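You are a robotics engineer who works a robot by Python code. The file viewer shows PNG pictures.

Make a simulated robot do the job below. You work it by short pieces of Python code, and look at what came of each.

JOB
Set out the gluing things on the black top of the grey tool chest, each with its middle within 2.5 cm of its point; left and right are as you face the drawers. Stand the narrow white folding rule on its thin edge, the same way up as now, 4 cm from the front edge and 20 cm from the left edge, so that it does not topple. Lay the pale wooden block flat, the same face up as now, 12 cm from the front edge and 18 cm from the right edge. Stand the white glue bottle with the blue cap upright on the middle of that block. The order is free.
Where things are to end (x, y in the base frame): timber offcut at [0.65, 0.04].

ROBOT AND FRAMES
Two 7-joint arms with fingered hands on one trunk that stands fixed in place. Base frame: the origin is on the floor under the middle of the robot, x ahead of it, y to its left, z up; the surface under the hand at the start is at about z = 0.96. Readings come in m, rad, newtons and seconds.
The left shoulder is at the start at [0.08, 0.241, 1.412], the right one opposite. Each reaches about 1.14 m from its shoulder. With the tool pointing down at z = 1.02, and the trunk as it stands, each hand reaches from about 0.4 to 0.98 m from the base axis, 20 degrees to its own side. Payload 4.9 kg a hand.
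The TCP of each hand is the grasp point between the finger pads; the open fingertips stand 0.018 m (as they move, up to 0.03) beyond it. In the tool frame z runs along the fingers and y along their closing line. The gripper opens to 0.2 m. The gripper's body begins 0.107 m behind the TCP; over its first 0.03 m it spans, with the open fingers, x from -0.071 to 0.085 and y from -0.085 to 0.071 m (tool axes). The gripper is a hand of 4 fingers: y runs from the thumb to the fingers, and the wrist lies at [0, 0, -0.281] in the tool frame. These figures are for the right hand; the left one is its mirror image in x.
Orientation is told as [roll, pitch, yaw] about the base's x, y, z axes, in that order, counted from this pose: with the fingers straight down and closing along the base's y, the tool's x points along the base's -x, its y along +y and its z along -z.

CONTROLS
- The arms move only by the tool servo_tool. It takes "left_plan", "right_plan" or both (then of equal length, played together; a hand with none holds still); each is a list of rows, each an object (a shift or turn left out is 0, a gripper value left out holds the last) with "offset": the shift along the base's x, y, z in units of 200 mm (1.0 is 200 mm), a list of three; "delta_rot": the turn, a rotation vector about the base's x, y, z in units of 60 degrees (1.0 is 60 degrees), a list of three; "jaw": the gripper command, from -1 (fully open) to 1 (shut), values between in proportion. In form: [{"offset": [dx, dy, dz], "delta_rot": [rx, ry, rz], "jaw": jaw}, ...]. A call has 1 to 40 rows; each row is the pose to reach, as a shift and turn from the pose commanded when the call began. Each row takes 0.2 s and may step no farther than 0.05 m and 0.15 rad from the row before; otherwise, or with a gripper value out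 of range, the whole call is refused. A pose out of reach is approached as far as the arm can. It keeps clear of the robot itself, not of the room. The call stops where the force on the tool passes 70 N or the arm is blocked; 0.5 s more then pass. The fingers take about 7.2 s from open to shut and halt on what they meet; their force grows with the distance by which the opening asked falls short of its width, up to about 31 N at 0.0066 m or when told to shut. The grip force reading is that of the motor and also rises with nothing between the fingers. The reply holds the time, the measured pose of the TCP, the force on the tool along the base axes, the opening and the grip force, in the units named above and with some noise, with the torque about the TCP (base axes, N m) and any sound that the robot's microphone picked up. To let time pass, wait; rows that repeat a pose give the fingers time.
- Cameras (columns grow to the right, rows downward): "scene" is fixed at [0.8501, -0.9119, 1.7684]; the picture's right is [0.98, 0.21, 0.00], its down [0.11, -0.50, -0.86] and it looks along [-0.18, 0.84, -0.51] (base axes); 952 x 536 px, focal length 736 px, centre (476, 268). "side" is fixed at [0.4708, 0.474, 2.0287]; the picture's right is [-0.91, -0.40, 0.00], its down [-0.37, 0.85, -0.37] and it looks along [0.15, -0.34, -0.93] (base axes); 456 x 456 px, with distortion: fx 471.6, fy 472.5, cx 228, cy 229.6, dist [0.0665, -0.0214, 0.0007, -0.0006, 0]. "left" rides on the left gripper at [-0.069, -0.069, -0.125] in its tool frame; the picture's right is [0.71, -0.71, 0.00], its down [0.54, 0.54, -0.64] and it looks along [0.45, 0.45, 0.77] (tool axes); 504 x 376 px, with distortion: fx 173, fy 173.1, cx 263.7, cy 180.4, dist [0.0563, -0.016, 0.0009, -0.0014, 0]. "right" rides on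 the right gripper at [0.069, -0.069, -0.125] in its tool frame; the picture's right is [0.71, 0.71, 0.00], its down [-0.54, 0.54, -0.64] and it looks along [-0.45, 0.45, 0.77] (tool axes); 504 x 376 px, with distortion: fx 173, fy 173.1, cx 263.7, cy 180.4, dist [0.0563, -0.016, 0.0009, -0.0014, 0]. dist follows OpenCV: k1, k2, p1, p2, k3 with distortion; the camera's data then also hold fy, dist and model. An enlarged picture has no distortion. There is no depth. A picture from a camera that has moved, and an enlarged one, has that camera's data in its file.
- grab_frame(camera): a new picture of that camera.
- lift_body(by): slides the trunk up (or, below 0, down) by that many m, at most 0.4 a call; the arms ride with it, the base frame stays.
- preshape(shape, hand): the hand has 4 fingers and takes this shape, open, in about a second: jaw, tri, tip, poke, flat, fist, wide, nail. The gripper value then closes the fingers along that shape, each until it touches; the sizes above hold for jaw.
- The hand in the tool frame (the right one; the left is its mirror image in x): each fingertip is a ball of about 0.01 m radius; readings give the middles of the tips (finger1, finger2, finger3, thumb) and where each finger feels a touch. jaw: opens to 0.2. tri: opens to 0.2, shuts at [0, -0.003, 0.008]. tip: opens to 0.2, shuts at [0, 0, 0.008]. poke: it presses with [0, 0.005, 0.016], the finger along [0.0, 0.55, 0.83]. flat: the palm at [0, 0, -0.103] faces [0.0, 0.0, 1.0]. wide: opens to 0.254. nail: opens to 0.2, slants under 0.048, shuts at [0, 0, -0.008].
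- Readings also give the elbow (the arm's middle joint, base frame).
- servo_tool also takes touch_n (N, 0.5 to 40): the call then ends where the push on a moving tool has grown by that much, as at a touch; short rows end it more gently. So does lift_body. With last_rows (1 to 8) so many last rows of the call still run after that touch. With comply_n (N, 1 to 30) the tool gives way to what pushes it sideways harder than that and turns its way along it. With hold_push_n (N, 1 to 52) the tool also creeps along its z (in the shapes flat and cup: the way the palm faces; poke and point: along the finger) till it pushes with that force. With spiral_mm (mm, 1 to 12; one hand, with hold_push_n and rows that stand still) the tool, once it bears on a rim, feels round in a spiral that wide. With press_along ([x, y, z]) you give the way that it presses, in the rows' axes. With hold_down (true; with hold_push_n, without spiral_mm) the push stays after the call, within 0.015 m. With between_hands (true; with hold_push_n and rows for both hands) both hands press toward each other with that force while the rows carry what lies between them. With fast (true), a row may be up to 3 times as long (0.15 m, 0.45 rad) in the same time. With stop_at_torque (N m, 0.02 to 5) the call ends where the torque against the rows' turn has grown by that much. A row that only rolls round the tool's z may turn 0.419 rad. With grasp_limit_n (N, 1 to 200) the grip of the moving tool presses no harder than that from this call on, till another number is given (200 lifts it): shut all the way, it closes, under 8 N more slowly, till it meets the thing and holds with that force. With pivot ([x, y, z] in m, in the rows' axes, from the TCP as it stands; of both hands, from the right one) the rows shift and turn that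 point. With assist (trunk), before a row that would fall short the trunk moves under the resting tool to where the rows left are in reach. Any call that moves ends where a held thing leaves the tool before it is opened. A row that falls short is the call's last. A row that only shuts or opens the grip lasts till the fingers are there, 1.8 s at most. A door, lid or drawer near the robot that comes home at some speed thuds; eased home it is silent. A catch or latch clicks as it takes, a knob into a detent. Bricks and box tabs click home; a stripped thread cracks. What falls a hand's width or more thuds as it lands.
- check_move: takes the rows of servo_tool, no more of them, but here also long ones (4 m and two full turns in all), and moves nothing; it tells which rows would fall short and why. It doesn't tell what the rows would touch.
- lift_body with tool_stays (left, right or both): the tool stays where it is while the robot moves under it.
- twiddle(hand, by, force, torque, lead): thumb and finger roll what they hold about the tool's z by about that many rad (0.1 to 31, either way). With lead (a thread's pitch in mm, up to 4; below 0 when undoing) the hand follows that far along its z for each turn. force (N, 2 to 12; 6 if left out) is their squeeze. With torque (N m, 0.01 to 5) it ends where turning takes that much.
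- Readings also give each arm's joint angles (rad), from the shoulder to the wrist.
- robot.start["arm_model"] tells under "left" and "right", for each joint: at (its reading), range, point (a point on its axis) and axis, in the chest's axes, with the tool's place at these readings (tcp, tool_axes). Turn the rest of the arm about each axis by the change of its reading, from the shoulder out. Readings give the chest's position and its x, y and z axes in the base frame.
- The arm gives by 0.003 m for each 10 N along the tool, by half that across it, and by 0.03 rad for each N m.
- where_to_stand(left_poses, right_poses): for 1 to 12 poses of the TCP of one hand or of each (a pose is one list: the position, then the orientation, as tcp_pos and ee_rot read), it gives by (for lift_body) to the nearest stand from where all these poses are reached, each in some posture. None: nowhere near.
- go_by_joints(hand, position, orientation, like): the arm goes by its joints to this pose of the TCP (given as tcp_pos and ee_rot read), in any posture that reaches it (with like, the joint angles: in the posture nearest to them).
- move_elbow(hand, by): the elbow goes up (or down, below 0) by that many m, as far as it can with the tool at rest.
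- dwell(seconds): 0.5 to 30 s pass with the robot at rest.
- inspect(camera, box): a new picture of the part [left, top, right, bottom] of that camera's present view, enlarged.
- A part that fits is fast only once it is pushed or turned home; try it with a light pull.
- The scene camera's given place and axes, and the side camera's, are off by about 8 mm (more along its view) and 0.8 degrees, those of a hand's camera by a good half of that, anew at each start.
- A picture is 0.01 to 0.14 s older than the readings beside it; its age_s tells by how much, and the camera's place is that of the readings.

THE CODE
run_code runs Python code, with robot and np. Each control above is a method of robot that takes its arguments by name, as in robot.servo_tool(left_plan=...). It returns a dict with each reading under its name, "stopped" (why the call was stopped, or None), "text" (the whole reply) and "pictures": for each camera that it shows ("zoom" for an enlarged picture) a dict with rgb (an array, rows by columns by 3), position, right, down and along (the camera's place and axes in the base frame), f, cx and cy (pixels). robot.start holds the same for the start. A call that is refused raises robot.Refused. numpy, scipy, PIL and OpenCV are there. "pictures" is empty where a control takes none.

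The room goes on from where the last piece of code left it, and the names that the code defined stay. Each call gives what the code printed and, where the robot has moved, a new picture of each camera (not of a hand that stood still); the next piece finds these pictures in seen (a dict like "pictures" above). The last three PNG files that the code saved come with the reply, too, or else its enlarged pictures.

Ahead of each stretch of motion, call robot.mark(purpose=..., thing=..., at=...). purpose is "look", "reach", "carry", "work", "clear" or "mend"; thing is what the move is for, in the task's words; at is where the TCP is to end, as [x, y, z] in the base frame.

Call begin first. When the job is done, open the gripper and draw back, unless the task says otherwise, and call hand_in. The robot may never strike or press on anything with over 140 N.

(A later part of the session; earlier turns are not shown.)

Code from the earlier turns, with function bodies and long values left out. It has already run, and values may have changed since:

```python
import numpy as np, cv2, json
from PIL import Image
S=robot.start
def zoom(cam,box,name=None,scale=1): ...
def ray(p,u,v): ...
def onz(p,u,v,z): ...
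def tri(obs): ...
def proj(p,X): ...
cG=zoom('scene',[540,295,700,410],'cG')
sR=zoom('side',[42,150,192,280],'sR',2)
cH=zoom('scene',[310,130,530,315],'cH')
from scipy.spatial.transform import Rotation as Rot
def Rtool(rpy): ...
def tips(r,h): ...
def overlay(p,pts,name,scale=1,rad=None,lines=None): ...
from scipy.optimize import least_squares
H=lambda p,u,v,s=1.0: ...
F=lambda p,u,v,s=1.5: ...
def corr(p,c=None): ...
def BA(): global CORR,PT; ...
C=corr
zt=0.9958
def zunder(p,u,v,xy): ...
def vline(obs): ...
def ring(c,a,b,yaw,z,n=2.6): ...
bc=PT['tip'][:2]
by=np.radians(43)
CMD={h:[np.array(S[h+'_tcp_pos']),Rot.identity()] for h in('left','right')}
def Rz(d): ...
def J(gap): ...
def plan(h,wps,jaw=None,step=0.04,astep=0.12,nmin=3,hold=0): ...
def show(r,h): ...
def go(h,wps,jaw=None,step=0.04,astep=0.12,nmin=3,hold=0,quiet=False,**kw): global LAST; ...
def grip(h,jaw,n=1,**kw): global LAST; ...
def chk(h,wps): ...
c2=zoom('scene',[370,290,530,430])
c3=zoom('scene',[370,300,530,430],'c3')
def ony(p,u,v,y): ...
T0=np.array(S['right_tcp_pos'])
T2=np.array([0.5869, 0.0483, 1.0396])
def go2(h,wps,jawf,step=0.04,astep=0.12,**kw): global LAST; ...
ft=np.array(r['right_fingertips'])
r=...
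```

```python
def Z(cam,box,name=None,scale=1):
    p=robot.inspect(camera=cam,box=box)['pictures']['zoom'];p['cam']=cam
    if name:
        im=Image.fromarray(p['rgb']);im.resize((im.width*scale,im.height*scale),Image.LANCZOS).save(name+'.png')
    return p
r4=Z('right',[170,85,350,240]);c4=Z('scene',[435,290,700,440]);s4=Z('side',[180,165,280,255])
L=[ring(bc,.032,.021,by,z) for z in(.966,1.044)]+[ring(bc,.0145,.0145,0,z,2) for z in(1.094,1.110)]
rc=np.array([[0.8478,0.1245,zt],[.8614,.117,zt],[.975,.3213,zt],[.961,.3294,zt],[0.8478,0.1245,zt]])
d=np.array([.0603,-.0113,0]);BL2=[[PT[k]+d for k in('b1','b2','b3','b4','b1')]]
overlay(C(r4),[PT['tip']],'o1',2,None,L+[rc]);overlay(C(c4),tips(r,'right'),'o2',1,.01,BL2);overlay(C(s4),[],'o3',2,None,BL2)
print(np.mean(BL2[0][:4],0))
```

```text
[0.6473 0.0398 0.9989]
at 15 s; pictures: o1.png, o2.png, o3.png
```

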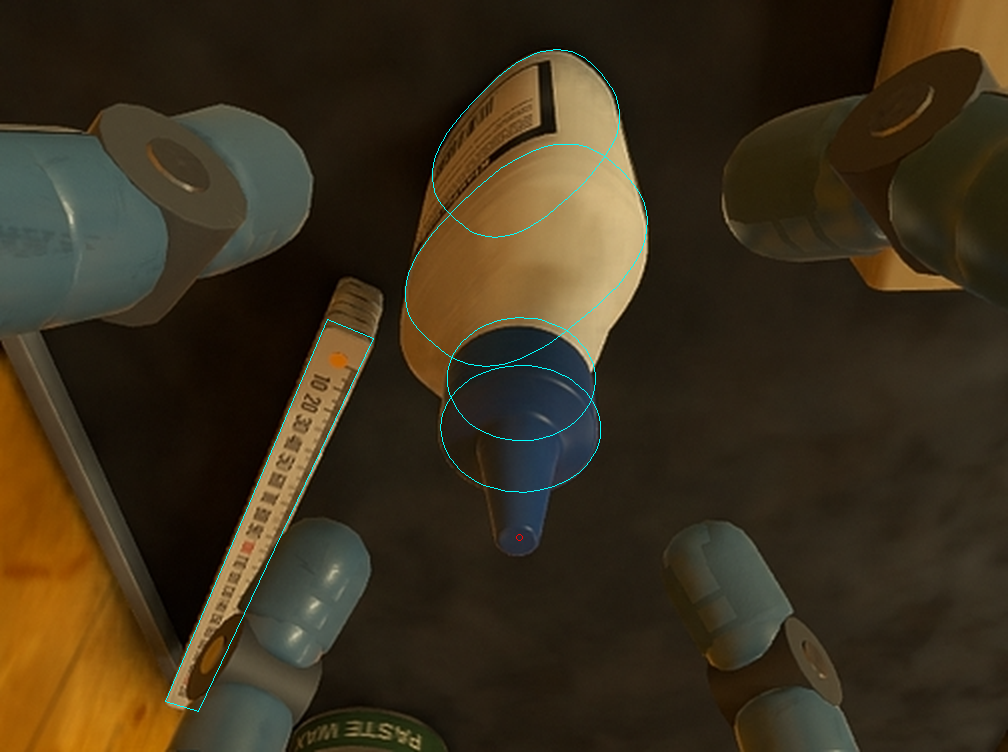

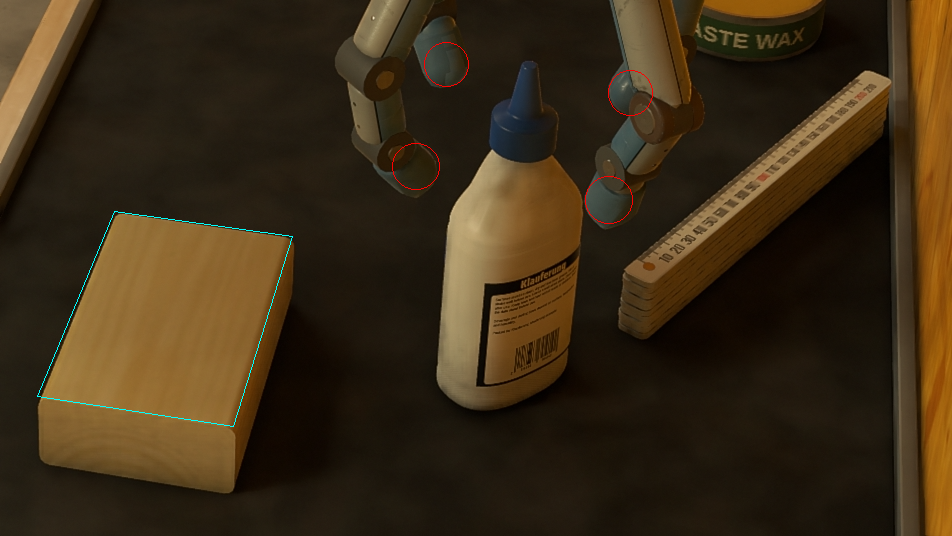

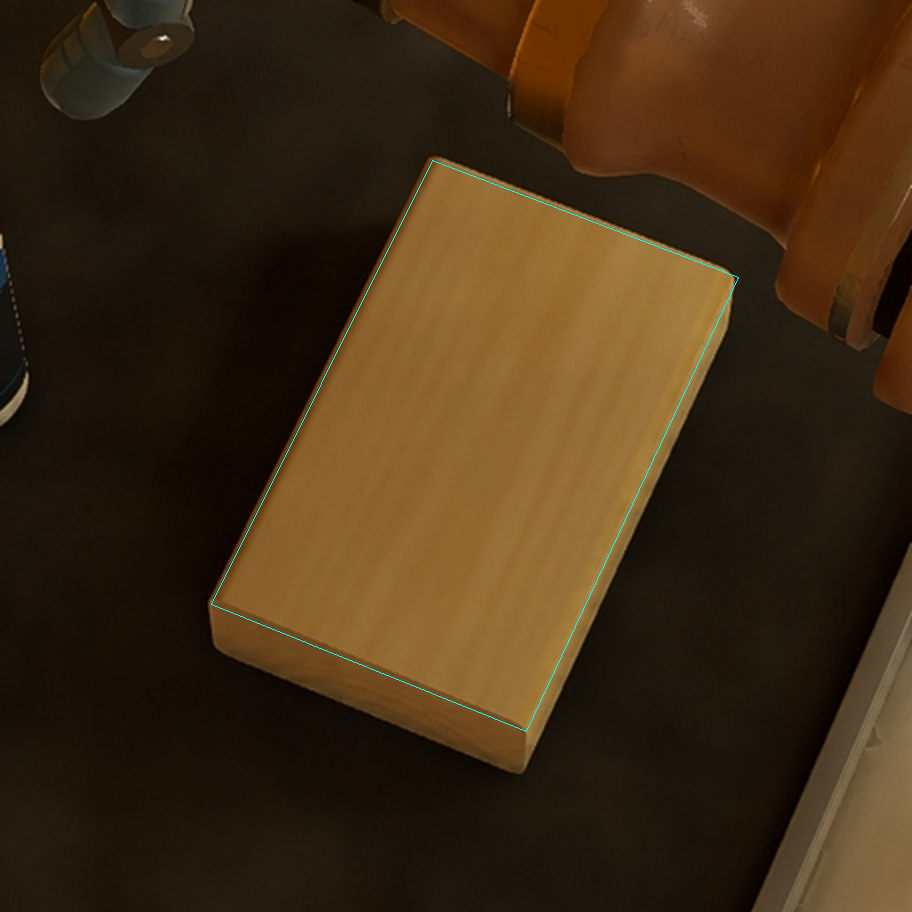

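```python
robot.mark(purpose='reach',thing='white glue bottle',at=[0.798,0.076,1.052])
r=go('right',[([.799,.0768,1.052],Rz(43))],step=0.025)
if not r['stopped']:
    r=grip('right',J(0.025),2,grasp_limit_n=15)
```

```text
4 rows
t 16.2 stopped None
   right_tcp_pos: [0.7984, 0.0771, 1.0527]
   right_ee_rot: [0.0, 0.003, 0.752]
   right_ft_force: [-0.8, 0.2, 0.4]
   right_torque: [0.02, -0.01, 0.0]
   right_finger_gap: 0.0999
   right_grasp_force: 0.1
   right_shape: jaw
   right_fingertips: [[0.0583, 0.0004, 0.0076], [0.0003, 0.0593, 0.0079], [-0.0592, 0.0002, 0.0081], [0.0001, -0.0592, 0.0079]]
   right_joint angles: [-0.929, 1.431, 1.52, 1.072, 1.719, 1.546, 0.681]
   right_elbow: [0.3773, 0.0927, 1.3525]
   right joints allow a turn about the tool's z of: [2.269, -3.665]
   chest position: [0.0061, 0.0046, 1.4124]
t 18.1 stopped None
   right_tcp_pos: [0.7986, 0.0768, 1.0523]
   right_ee_rot: [-0.003, 0.002, 0.749]
   right_ft_force: [0.7, -0.3, 0.4]
   right_mean force: [0.18, -0.31, 0.8]
   right_torque: [-0.07, 0.0, 0.0]
   right_finger_gap: 0.0425
   right_grasp_force: 15.4
   right_shape: jaw
   right_fingertips: [[0.0382, 0.0018, 0.0076], [0.0001, 0.0285, 0.0085], [-0.0401, 0.0012, 0.0077], [-0.0005, -0.0257, 0.0089]]
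   right_touch: [[0.0321, 0.0015, 0.008], [0.0001, 0.0218, 0.008], [-0.0324, 0.0011, 0.0095], [-0.0005, -0.0203, 0.0077]]
   right_joint angles: [-0.93, 1.431, 1.52, 1.072, 1.719, 1.545, 0.681]
   right_elbow: [0.3762, 0.0918, 1.3517]
   right joints allow a turn about the tool's z of: [2.269, -3.665]
   chest position: [0.0061, 0.0046, 1.4124]
at 18 s; pictures: scene, right, side
```

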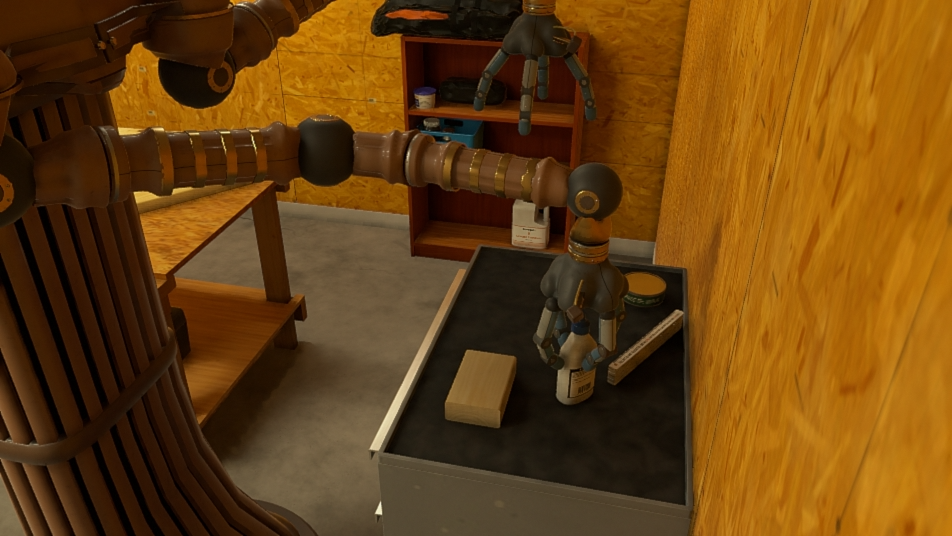

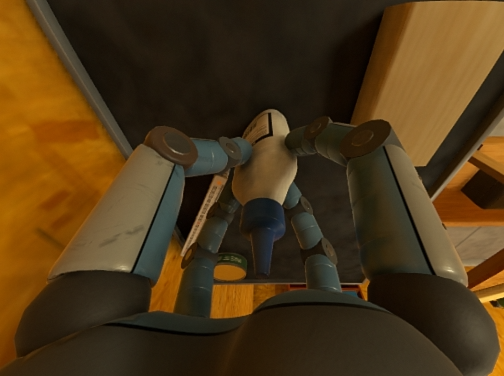

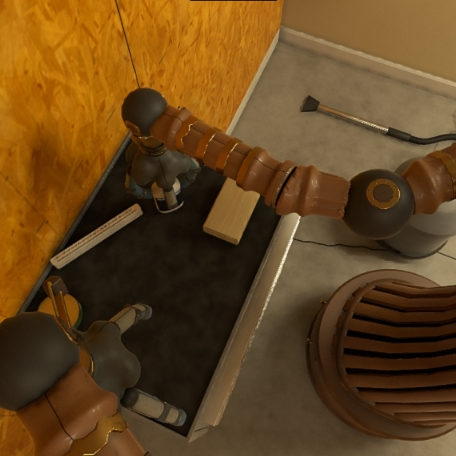

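```python
robot.mark(purpose='carry',thing='white glue bottle',at=[0.648,0.039,1.090])
r=go('right',[([.792,.075,1.095],Rz(43)),([.74,.062,1.125],Rz(43)),([.665,.043,1.12],Rz(43)),([.649,.0385,1.097],Rz(43))],step=0.03)
if not r['stopped']:
    r=go('right',[([.649,.0385,1.089],Rz(43))],step=0.003,touch_n=4)
```

```text
10 rows
t 20.6 stopped None
   right_tcp_pos: [0.6485, 0.0372, 1.0976]
   right_ee_rot: [0.0, 0.001, 0.749]
   right_ft_force: [-0.1, -0.2, -2.1]
   right_torque: [-0.03, -0.02, 0.06]
   right_finger_gap: 0.0425
   right_grasp_force: 15.2
   right_shape: jaw
   right_fingertips: [[0.0388, -0.0001, 0.0078], [0.0009, 0.0284, 0.0081], [-0.0397, -0.0005, 0.0089], [-0.0002, -0.0279, 0.0076]]
   right_touch: [[0.0318, -0.0002, 0.0084], [-0.0007, 0.021, 0.008], [-0.0329, -0.0006, 0.0096], [-0.0005, -0.0196, 0.0079]]
   right_joint angles: [-1.267, 1.428, 1.504, 1.714, 1.707, 1.656, 0.384]
   right_elbow: [0.2511, 0.1666, 1.3464]
   right joints allow a turn about the tool's z of: [2.618, -3.491]
   chest position: [0.0064, 0.0058, 1.4123]
4 rows
t 21.8 stopped None
   right_tcp_pos: [0.6478, 0.0384, 1.0912]
   right_ee_rot: [-0.001, 0.001, 0.749]
   right_ft_force: [0.4, -0.2, -1.5]
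   right_torque: [-0.02, 0.01, 0.04]
   right_finger_gap: 0.0426
   right_grasp_force: 14.8
   right_shape: jaw
   right_fingertips: [[0.0388, -0.0001, 0.0078], [0.0009, 0.0284, 0.0081], [-0.0394, 0.0001, 0.0076], [-0.0002, -0.0279, 0.0076]]
   right_touch: [[0.0319, 0.0003, 0.008], [0.0, 0.0221, 0.0083], [-0.0323, -0.0005, 0.0092], [-0.0001, -0.0207, 0.0078]]
   right_joint angles: [-1.269, 1.421, 1.513, 1.714, 1.716, 1.648, 0.387]
   right_elbow: [0.25, 0.1695, 1.347]
   right joints allow a turn about the tool's z of: [2.618, -3.491]
   chest position: [0.0061, 0.0059, 1.4123]
at 22 s; pictures: scene, right, side
```

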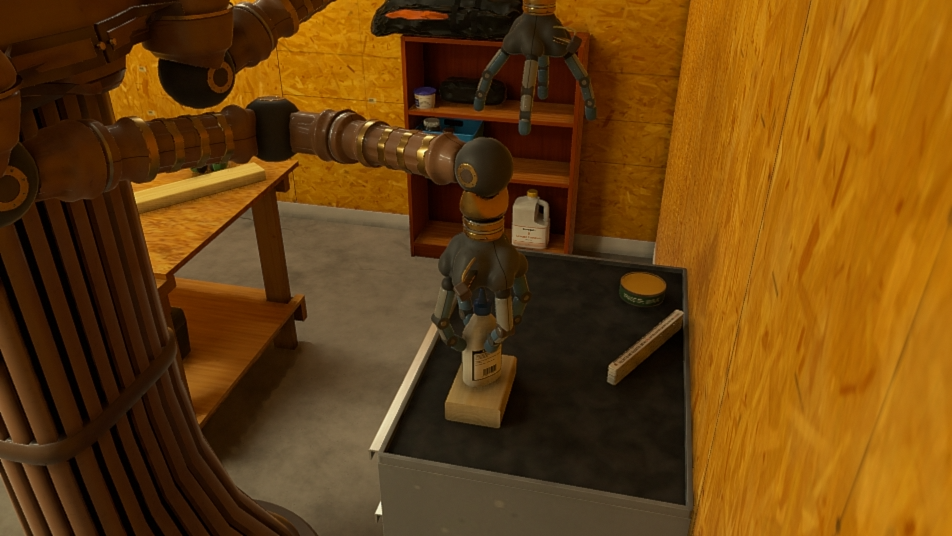

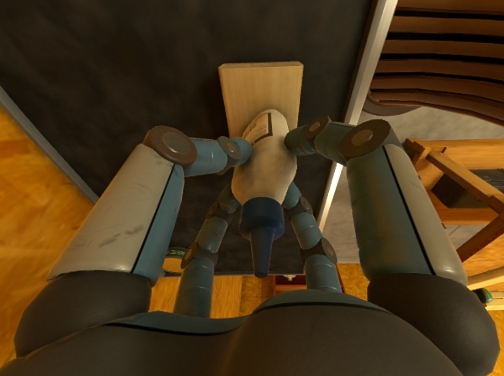

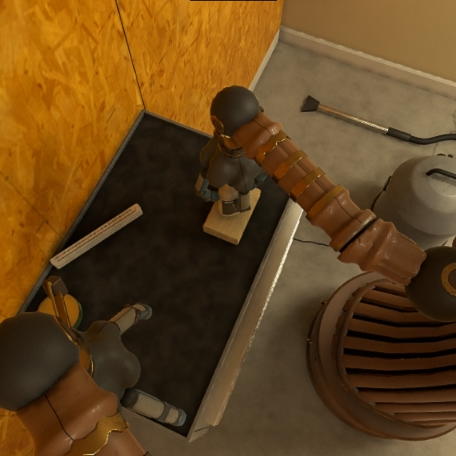

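```python
ret=[([.649,.0385,1.16],Rz(43)),([.64,.025,1.23],Rz(43)),([.54,-.17,1.28],Rz(43))]
chk('right',ret)
r=go('right',[([.649,.0385,1.0875],Rz(43))],step=0.003,nmin=1,touch_n=4)
robot.mark(purpose='clear',thing='white glue bottle',at=[0.54,-0.17,1.28])
r=grip('right',J(0.10),1)
ft=np.array(r['right_fingertips'])
if np.linalg.norm(ft[:,:2],axis=1).min()>0.04 and ft[0,0]>.046 and ft[2,0]<-.046:
    r=go('right',ret,jaw=J(0.12))
```

```text
every row is in reach
right fingertips at the last pose, as now bent (base frame): [[0.511, -0.197, 1.273], [0.519, -0.151, 1.273], [0.568, -0.144, 1.273], [0.557, -0.191, 1.273]]
1 rows
t 22.4 stopped None
   right_tcp_pos: [0.6476, 0.0386, 1.091]
   right_ee_rot: [-0.001, 0.001, 0.749]
   right_ft_force: [0.7, 0.4, 1.8]
   right_torque: [-0.03, -0.07, 0.02]
   right_finger_gap: 0.0432
   right_grasp_force: 14.8
   right_shape: jaw
   right_fingertips: [[0.0388, -0.0001, 0.0078], [0.0009, 0.0284, 0.0081], [-0.0394, 0.0001, 0.0076], [-0.0002, -0.0279, 0.0076]]
   right_touch: [[0.0316, -0.0005, 0.0081], [-0.0003, 0.021, 0.0084], [-0.0331, -0.0007, 0.0082], [-0.0003, -0.0198, 0.0075]]
   right_joint angles: [-1.269, 1.421, 1.513, 1.714, 1.716, 1.648, 0.387]
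   right_elbow: [0.2509, 0.1697, 1.3486]
   right joints allow a turn about the tool's z of: [2.618, -3.491]
   chest position: [0.0054, 0.005, 1.4132]
t 24.7 stopped None
   right_tcp_pos: [0.6479, 0.0386, 1.0908]
   right_ee_rot: [0.0, 0.001, 0.749]
   right_ft_force: [-0.1, -0.7, 0.2]
   right_mean force: [-0.2, 0.25, -0.01]
   right_torque: [-0.01, 0.01, 0.01]
   right_finger_gap: 0.1009
   right_grasp_force: 0.0
   right_shape: jaw
   right_fingertips: [[0.059, -0.0002, 0.0078], [-0.0002, 0.0588, 0.008], [-0.0613, -0.0005, 0.0079], [-0.0007, -0.0591, 0.0082]]
   right_joint angles: [-1.269, 1.421, 1.513, 1.712, 1.716, 1.648, 0.387]
   right_elbow: [0.2498, 0.1682, 1.3464]
   right joints allow a turn about the tool's z of: [2.618, -3.491]
   chest position: [0.0056, 0.0049, 1.4131]
12 rows
t 27.4 stopped None
   right_tcp_pos: [0.5391, -0.1717, 1.2811]
   right_ee_rot: [0.0, -0.001, 0.749]
   right_ft_force: [0.0, 0.1, 0.1]
   right_torque: [0.03, -0.02, 0.01]
   right_finger_gap: 0.1196
   right_grasp_force: 0.0
   right_shape: jaw
   right_fingertips: [[0.0698, 0.0, 0.0088], [0.0007, 0.0701, 0.0079], [-0.0697, -0.0002, 0.0084], [-0.0001, -0.0698, 0.0081]]
   right_joint angles: [-1.19, 1.787, 1.325, 2.152, 1.258, 1.655, -0.178]
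   right_elbow: [0.278, 0.1474, 1.5167]
   right joints allow a turn about the tool's z of: [3.142, -0.698]
   chest position: [0.0066, 0.0047, 1.4117]
at 27 s; pictures: scene, right, side
```

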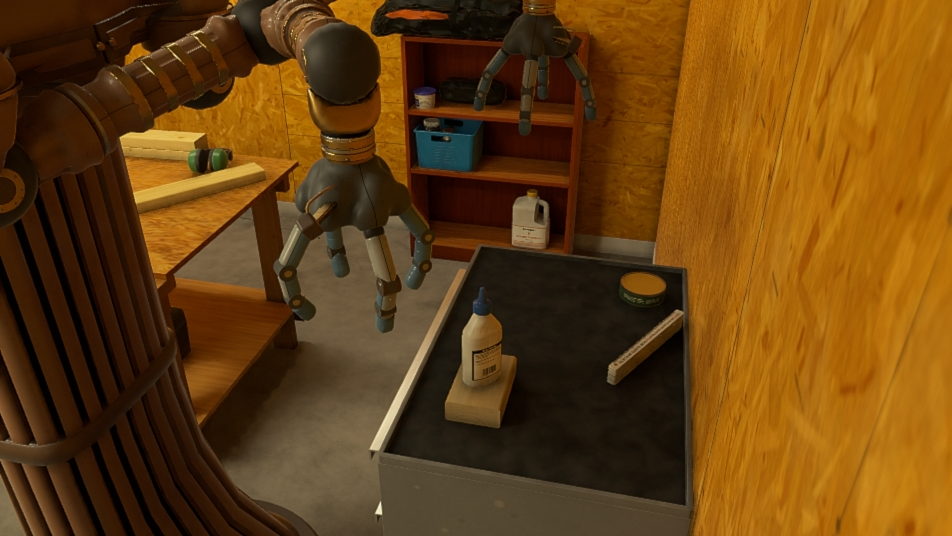

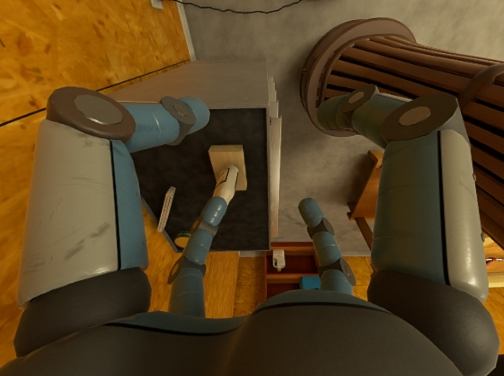

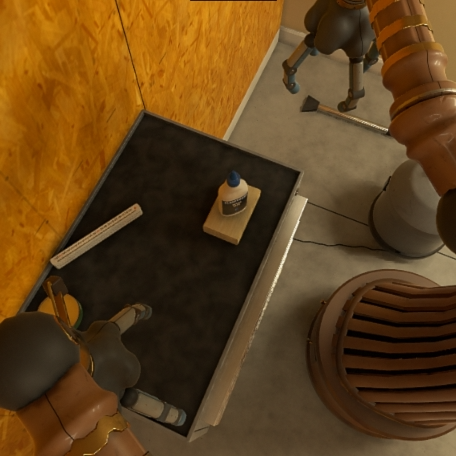

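```python
T3=np.array([0.5862, 0.0515, 0.9928])
for u_,v_ in[(659,235),(630,309),(260,176),(293,258)]: print('089',ony(c3,u_,v_,T3[1]-.013)-T3)
RC=np.array([.9113,.223]);ra=61.0;OFF=-0.025;PH=10;ZG=0.985
def rpose(c,a,z,off=OFF):
    u=np.array([np.cos(np.radians(a)),np.sin(np.radians(a)),0]);w=np.array([u[1],-u[0],0])
    R=Rot.from_rotvec(w*np.radians(PH))*Rz(a-135)
    return np.r_[c,z]+off*u-0.008*R.apply([0,0,-1]),R
pre=rpose(RC,ra,ZG+.05,OFF-.035);gr=rpose(RC,ra,ZG);TG=np.array([.570,.338]);pl=rpose(TG,90,ZG)
print(pre[0],gr[0],pl[0],gr[1].as_euler('xyz'))
mid=(np.array([.80,.25,1.17]),Rot.from_rotvec(pre[1].as_rotvec()*.8))
chk('left',[mid,pre,gr])
chk('left',[mid,pre,gr,rpose(RC-[.01,0],ra,ZG+.04),rpose([.74,.28],76,ZG+.06),rpose(TG,90,ZG+.03),pl])
print(len(plan('left',[mid,pre],J(.06),step=.023)))
```

```text
089 [ 0.0814 -0.013   0.0531]
089 [ 0.0704 -0.013   0.0144]
089 [-0.0817 -0.013   0.0534]
089 [-0.0696 -0.013   0.0145]
[0.8815 0.1693 1.0429] [0.8985 0.1999 0.9929] [0.57   0.3116 0.9929] [ 0.124   0.1231 -1.2839]
every row is in reach
left fingertips at the last pose, as now bent (base frame): [[0.929, 0.095, 0.973], [1.003, 0.229, 1.0], [0.867, 0.305, 1.0], [0.793, 0.171, 0.973]]
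every row is in reach
left fingertips at the last pose, as now bent (base frame): [[0.647, 0.235, 0.973], [0.647, 0.388, 1.0], [0.491, 0.388, 1.0], [0.491, 0.235, 0.973]]
24
at 27 s; pictures: scene, side
```

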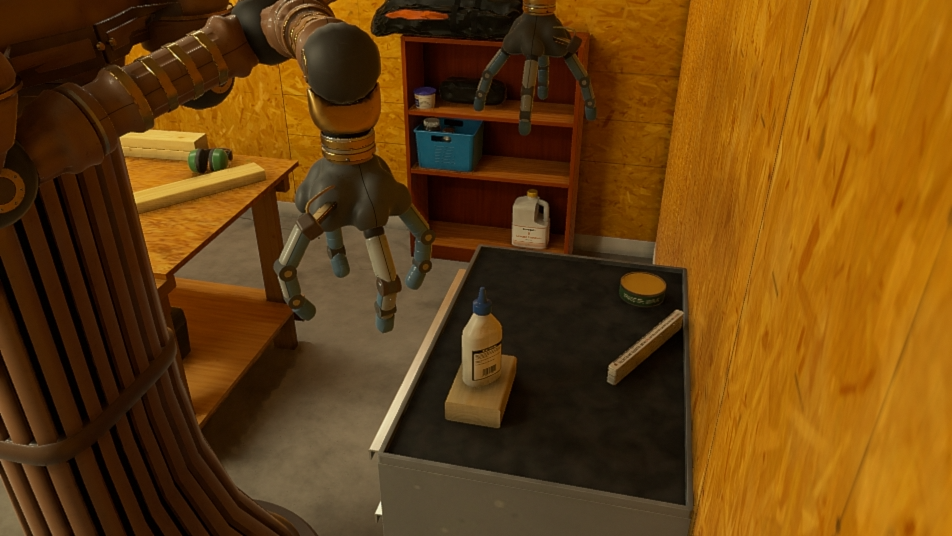

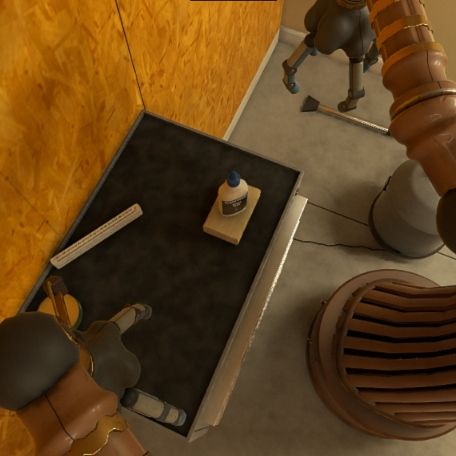

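```python
robot.mark(purpose='reach',thing='white folding rule',at=[float(x) for x in gr[0]])
r=go('left',[mid,pre],jaw=J(.056),step=.022)
print(tips(r,'left'))
l5=Z('left',[150,40,380,290]);c5=Z('scene',[560,230,720,400]);s5=Z('side',[20,140,170,290])
overlay(C(l5),tips(r,'left'),'o1',2,.01,[rc]);overlay(C(c5),tips(r,'left'),'o2',1,.01,[rc]);overlay(C(s5),tips(r,'left'),'o3',2,.01,[rc])
```

```text
25 rows
t 33.6 stopped None
   left_tcp_pos: [0.881, 0.168, 1.0444]
   left_ee_rot: [0.121, 0.124, -1.284]
   left_ft_force: [0.8, -0.3, -0.5]
   left_torque: [-0.04, -0.04, -0.03]
   left_finger_gap: 0.0556
   left_grasp_force: 0.2
   left_shape: jaw
   left_fingertips: [[-0.0366, 0.0002, 0.0081], [-0.0003, 0.0375, 0.0076], [0.0369, 0.0009, 0.0073], [0.0002, -0.0383, 0.0074]]
   left_joint angles: [0.346, 1.566, -1.787, 1.056, -1.644, 1.415, -2.129]
   left_elbow: [0.5166, 0.3539, 1.4004]
   left joints allow a turn about the tool's z of: [0.698, -5.236]
   chest position: [0.0071, 0.0023, 1.4119]
[[0.8921 0.1344 1.0319]
 [0.9176 0.1789 1.0414]
 [0.8721 0.2045 1.0419]
 [0.8449 0.1591 1.0325]]
at 34 s; pictures: scene, left, side, o1.png, o2.png, o3.png
```

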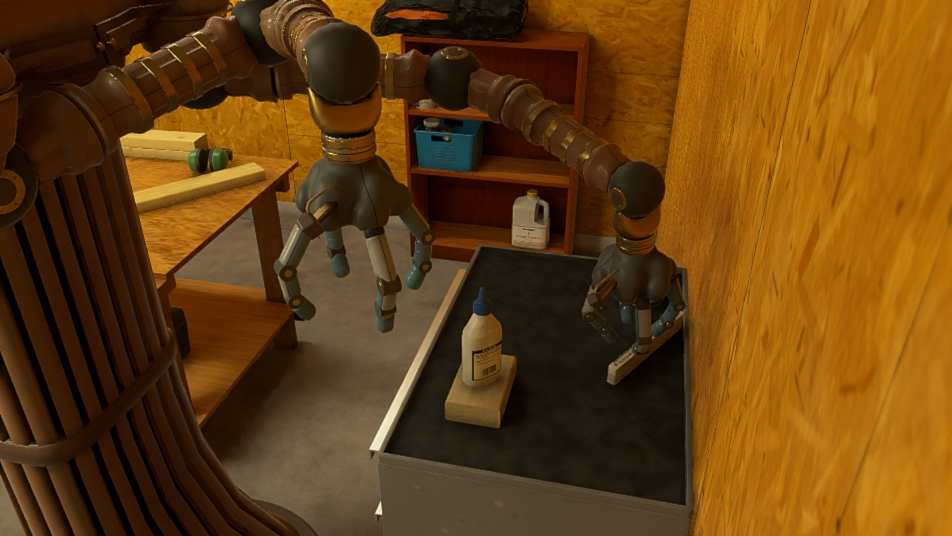

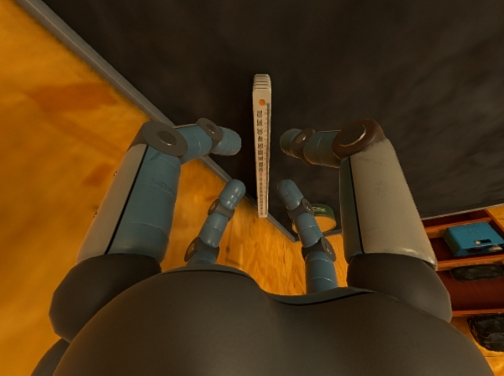

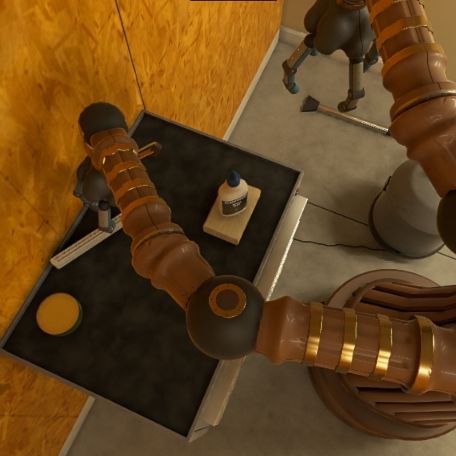

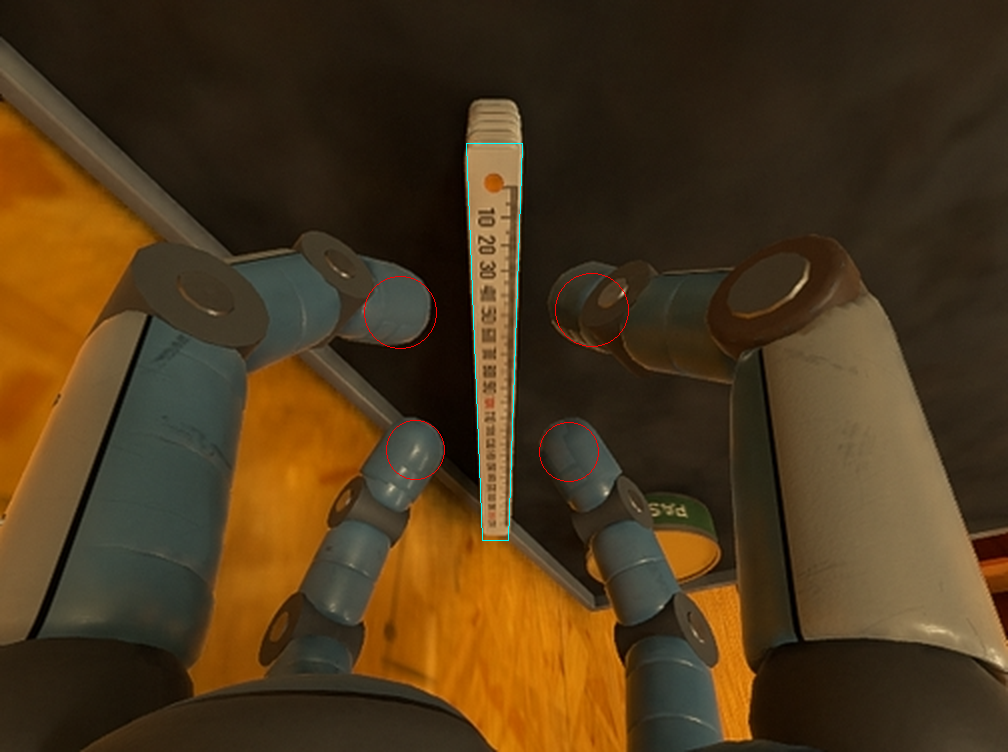

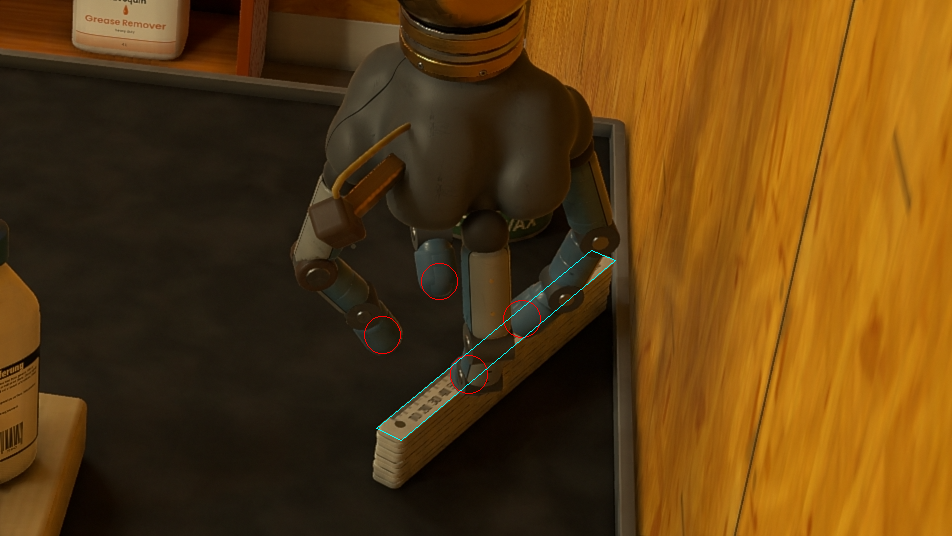

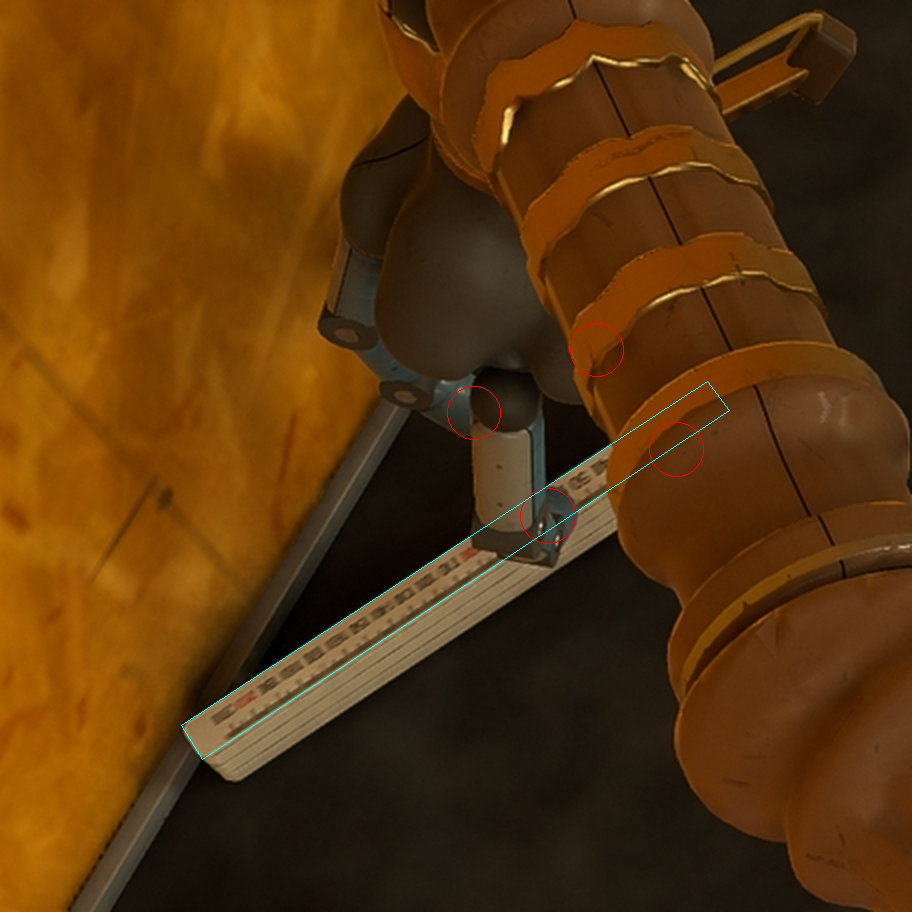

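```python
Rt=Rtool(r['left_ee_rot']);T=np.array(r['left_tcp_pos'])
def onplane(p,u,v,n,X0):
    o,d=ray(C(p),u,v);return o+d*((X0-o)@n)/(d@n)
k1=onplane(c5,600,243,Rt[:,0],T-.012*Rt[:,0]);k2=onplane(s5,172.5,165.5,Rt[:,0],T+.012*Rt[:,0])
clear=0.988-(max(k1[0],k2[0])+.0115+gr[0][0]-T[0])
print(k1,k2,Rt.T@(k1-T),Rt.T@(k2-T),'wall clearance',clear)
if clear>0.004:
    r=go('left',[(gr[0]+[0.0002,0.0008,-0.001],gr[1])],jaw=J(.05),step=.015)
    print(tips(r,'left'))
    e=(np.array(r['left_tcp_pos'])-gr[0]);print('err',e,'lateral',e@[.875,-.485,0])
    if not r['stopped'] and abs(e@[.875,-.485,0])<.002 and np.linalg.norm(r['left_ft_force'])<3 and 'left_touch' not in r:
        r=grip('left',1.0,1,grasp_limit_n=15)
```

```text
[0.9497 0.1681 1.1025] [0.9427 0.1901 1.1111] [-0.012   0.0727 -0.0517] [ 0.012   0.0729 -0.0574] wall clearance 0.009276544052353453
7 rows
t 35.5 stopped None
   left_tcp_pos: [0.8986, 0.1995, 0.9932]
   left_ee_rot: [0.121, 0.124, -1.284]
   left_ft_force: [0.8, 0.8, -0.1]
   left_torque: [-0.03, 0.02, 0.02]
   left_finger_gap: 0.05
   left_grasp_force: 0.1
   left_shape: jaw
   left_fingertips: [[-0.0343, 0.0002, 0.0079], [-0.0001, 0.0355, 0.0077], [0.0346, -0.0009, 0.0083], [-0.0007, -0.0354, 0.0078]]
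   left_joint angles: [0.332, 1.497, -1.813, 0.934, -1.665, 1.351, -2.218]
   left_elbow: [0.5129, 0.35, 1.3695]
   left joints allow a turn about the tool's z of: [0.698, -5.236]
   chest position: [0.0073, 0.0024, 1.4119]
[[0.9091 0.1681 0.9812]
 [0.9332 0.21   0.9899]
 [0.8887 0.2335 0.9892]
 [0.8656 0.1906 0.9812]]
err [ 0.0001 -0.0004  0.0003] lateral 0.0002854713043318488
t 37.2 stopped None
   left_tcp_pos: [0.8978, 0.199, 0.9941]
   left_ee_rot: [0.119, 0.124, -1.284]
   left_ft_force: [0.4, 0.4, 0.0]
   left_mean force: [0.13, -0.15, 0.04]
   left_torque: [0.0, 0.04, 0.02]
   left_finger_gap: 0.027
   left_grasp_force: 14.7
   left_shape: jaw
   left_fingertips: [[-0.0203, 0.0045, 0.0066], [-0.002, 0.0199, 0.0059], [0.0192, -0.0034, 0.0063], [-0.0003, -0.0204, 0.0068]]
   left_touch: [[-0.0156, -0.0016, 0.0074], [0.002, 0.0148, 0.0063], [0.0134, 0.0025, 0.006], [-0.0061, -0.0141, 0.0059]]
   left_joint angles: [0.332, 1.496, -1.813, 0.934, -1.665, 1.351, -2.218]
   left_elbow: [0.5152, 0.3489, 1.3678]
   left joints allow a turn about the tool's z of: [0.698, -5.236]
   chest position: [0.0075, 0.0024, 1.4119]
at 37 s; pictures: scene, left, side
```

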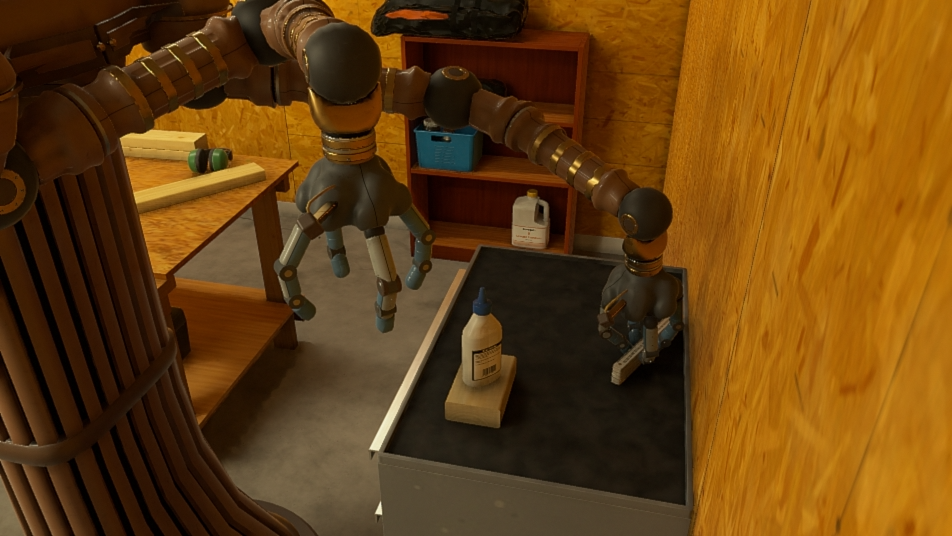

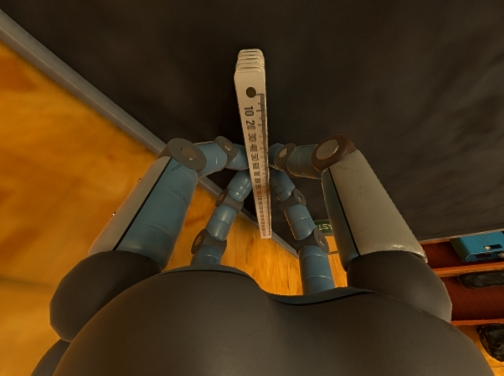

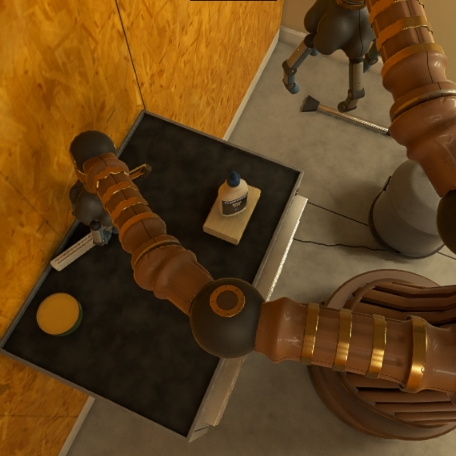

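```python
l6=Z('left',[180,35,330,250],'o1',2);c6=Z('scene',[590,295,700,395],'o2');s6=Z('side',[40,195,130,285],'o3',2)
r6=r
```

```text
at 37 s; pictures: o1.png, o2.png, o3.png
```

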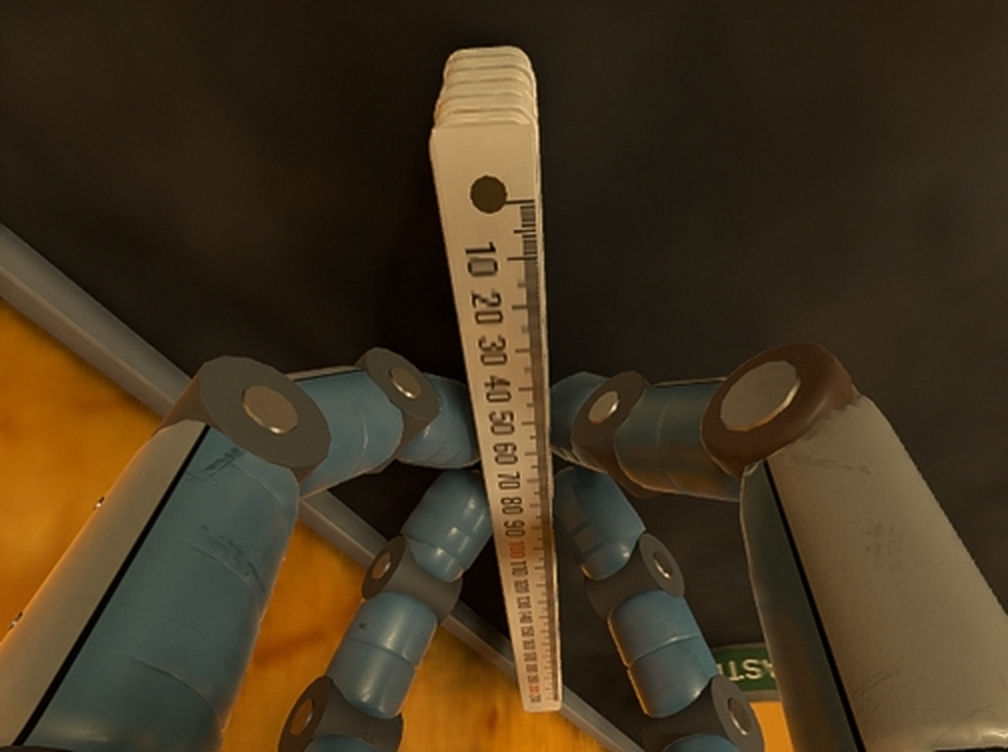

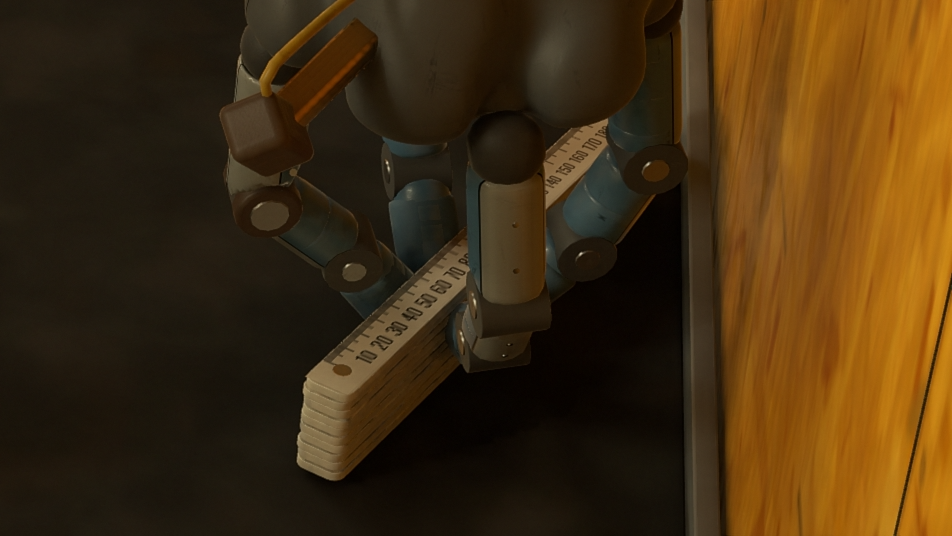

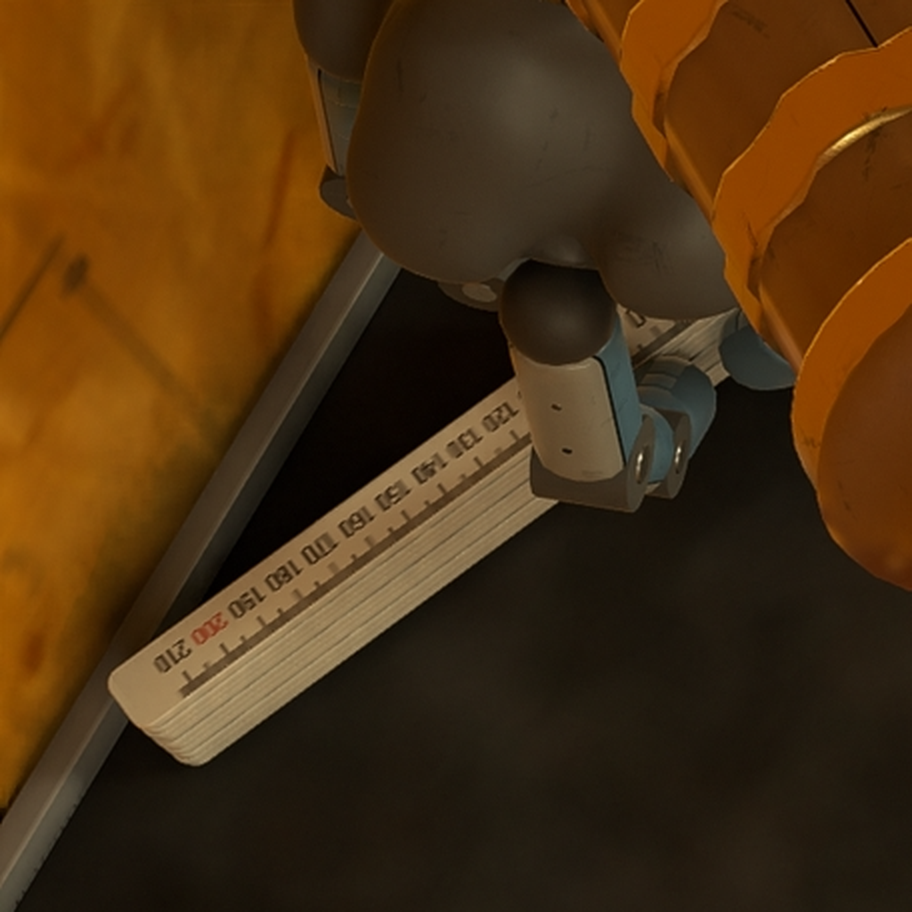

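```python
HH=0.034
MP={'rivet':[-.1054,0,0],'r100':[-.0054,-.0024,0],'r200':[.0928,-.0024,0],'nt':[-.117,0,0],'nb':[-.117,0,-HH],'ft':[.117,0,0],
'ntR':[-.117,-.008,0],'ntL':[-.117,.008,0],'nbR':[-.117,-.008,-HH],'ftR':[.117,-.008,0],'ftL':[.117,.008,0],'fbL':[.117,.008,-HH]}
def fitrule(obs,x0):
    def res(x):
        R=Rot.from_euler('xyz',x[3:],degrees=True)
        return np.concatenate([(proj(C(p),x[:3]+R.apply(MP[k]))[0]-[u,v])/s for k,(p,u,v,s) in obs])
    s=least_squares(res,x0,x_scale=[.001]*3+[1]*3);print('pos',s.x[:3],'roll pitch yaw',s.x[3:].round(1),'res',s.fun.round(1));return s.x
f5=fitrule([('nt',H(l5,494.5,143,.5)),('nb',H(l5,494.5,99,.5)),('rivet',H(l5,493.5,183,.5)),('r100',H(l5,490,404,.5)),('ft',H(l5,495,537,.5)),
('rivet',F(cG,457,324,3)),('r200',F(cG,733,102,3)),('nbR',F(cG,453,421,3)),('ntR',F(cG,459,349,3)),('r200',H(sR,110,702,2)),('rivet',H(sR,562,412,2))],[.911,.223,.996,0,0,61])
f6=fitrule([('nt',H(l6,485,124,.7)),('nb',H(l6,489,46,.7)),('rivet',H(l6,489,194,.7)),('r100',H(l6,518,549,.7)),('r200',H(l6,535,690,.7)),('ft',H(l6,544,712,.7)),
('rivet',F(c6,342,370,3)),('nbR',F(c6,338,483,3)),('ntR',F(c6,347,395,3)),('r200',H(s6,210,629,2)),('ftR',H(s6,106,680,2)),('ftL',H(s6,143,733,2)),('fbL',H(s6,198,770,2))],[.911,.223,.996,0,0,64])
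```

```text
pos [0.9116 0.2235 0.9937] roll pitch yaw [-0.1  0.3 61. ] res [-0.3  0.3 -0.2 -1.4  0.8  0.7 -0.5  1.9  0.3  0.2  0.4  1.1  0.3  1.3
 -1.1  1.3  0.2  0.7  0.4  0.8 -0.1  0.6]
pos [0.9129 0.2262 0.9949] roll pitch yaw [-1.1  1.1 63.8] res [-1.  -4.2 -0.6 -0.2  1.7  3.4 -0.6  3.2 -1.6 -0.1 -2.3 -0.4 -0.2  0.4
 -1.   0.6 -0.5  1.   0.   2.5 -0.2  1.9  0.4  1.9 -0.6  2.6]
at 37 s; pictures: none, as the robot has not moved
```

```python
P6=f6[:3].copy();tc6=CMD['left'][0].copy();R6=CMD['left'][1]
def held(xy,dz,yaw):
    D=Rz(yaw-f6[5]);return np.r_[xy,P6[2]+dz]+D.apply(tc6-P6),D*R6
end=held(TG,0,90);print(end[0])
robot.mark(purpose='carry',thing='white folding rule',at=[float(x) for x in end[0]])
r=go('left',[held(P6[:2]-[.006,0],.03,64),held([.85,.243],.06,69),held([.70,.297],.065,82),held([.59,.332],.045,89.5),held(TG,.016,90)],step=.028)
l7=Z('left',[180,35,330,250],'o1',2);c7=Z('scene',[430,240,530,330],'o2');s7=Z('side',[170,270,280,400],'o3',2)
```

```text
[0.5685 0.3088 0.9919]
17 rows
t 41.1 stopped None
   left_tcp_pos: [0.5654, 0.3077, 1.009]
   left_ee_rot: [0.124, 0.124, -0.826]
   left_ft_force: [-0.3, 0.5, -1.2]
   left_torque: [-0.07, -0.01, -0.02]
   left_finger_gap: 0.026
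   left_grasp_force: 15.0
   left_shape: jaw
   left_fingertips: [[-0.0196, 0.0021, 0.0067], [-0.0009, 0.0196, 0.0066], [0.0184, -0.0021, 0.0066], [-0.0003, -0.0204, 0.0068]]
   left_touch: [[-0.0157, -0.0021, 0.0074], [0.0033, 0.0148, 0.0066], [0.0137, 0.0039, 0.0056], [-0.0052, -0.0145, 0.0069]]
   left_joint angles: [0.99, 1.62, -1.908, 2.119, -1.794, 1.415, -1.241]
   left_elbow: [0.3593, 0.5926, 1.421]
   left joints allow a turn about the tool's z of: [1.745, -4.363]
   chest position: [0.0053, 0.0034, 1.4126]
at 41 s; pictures: scene, left, side, o1.png, o2.png, o3.png
```

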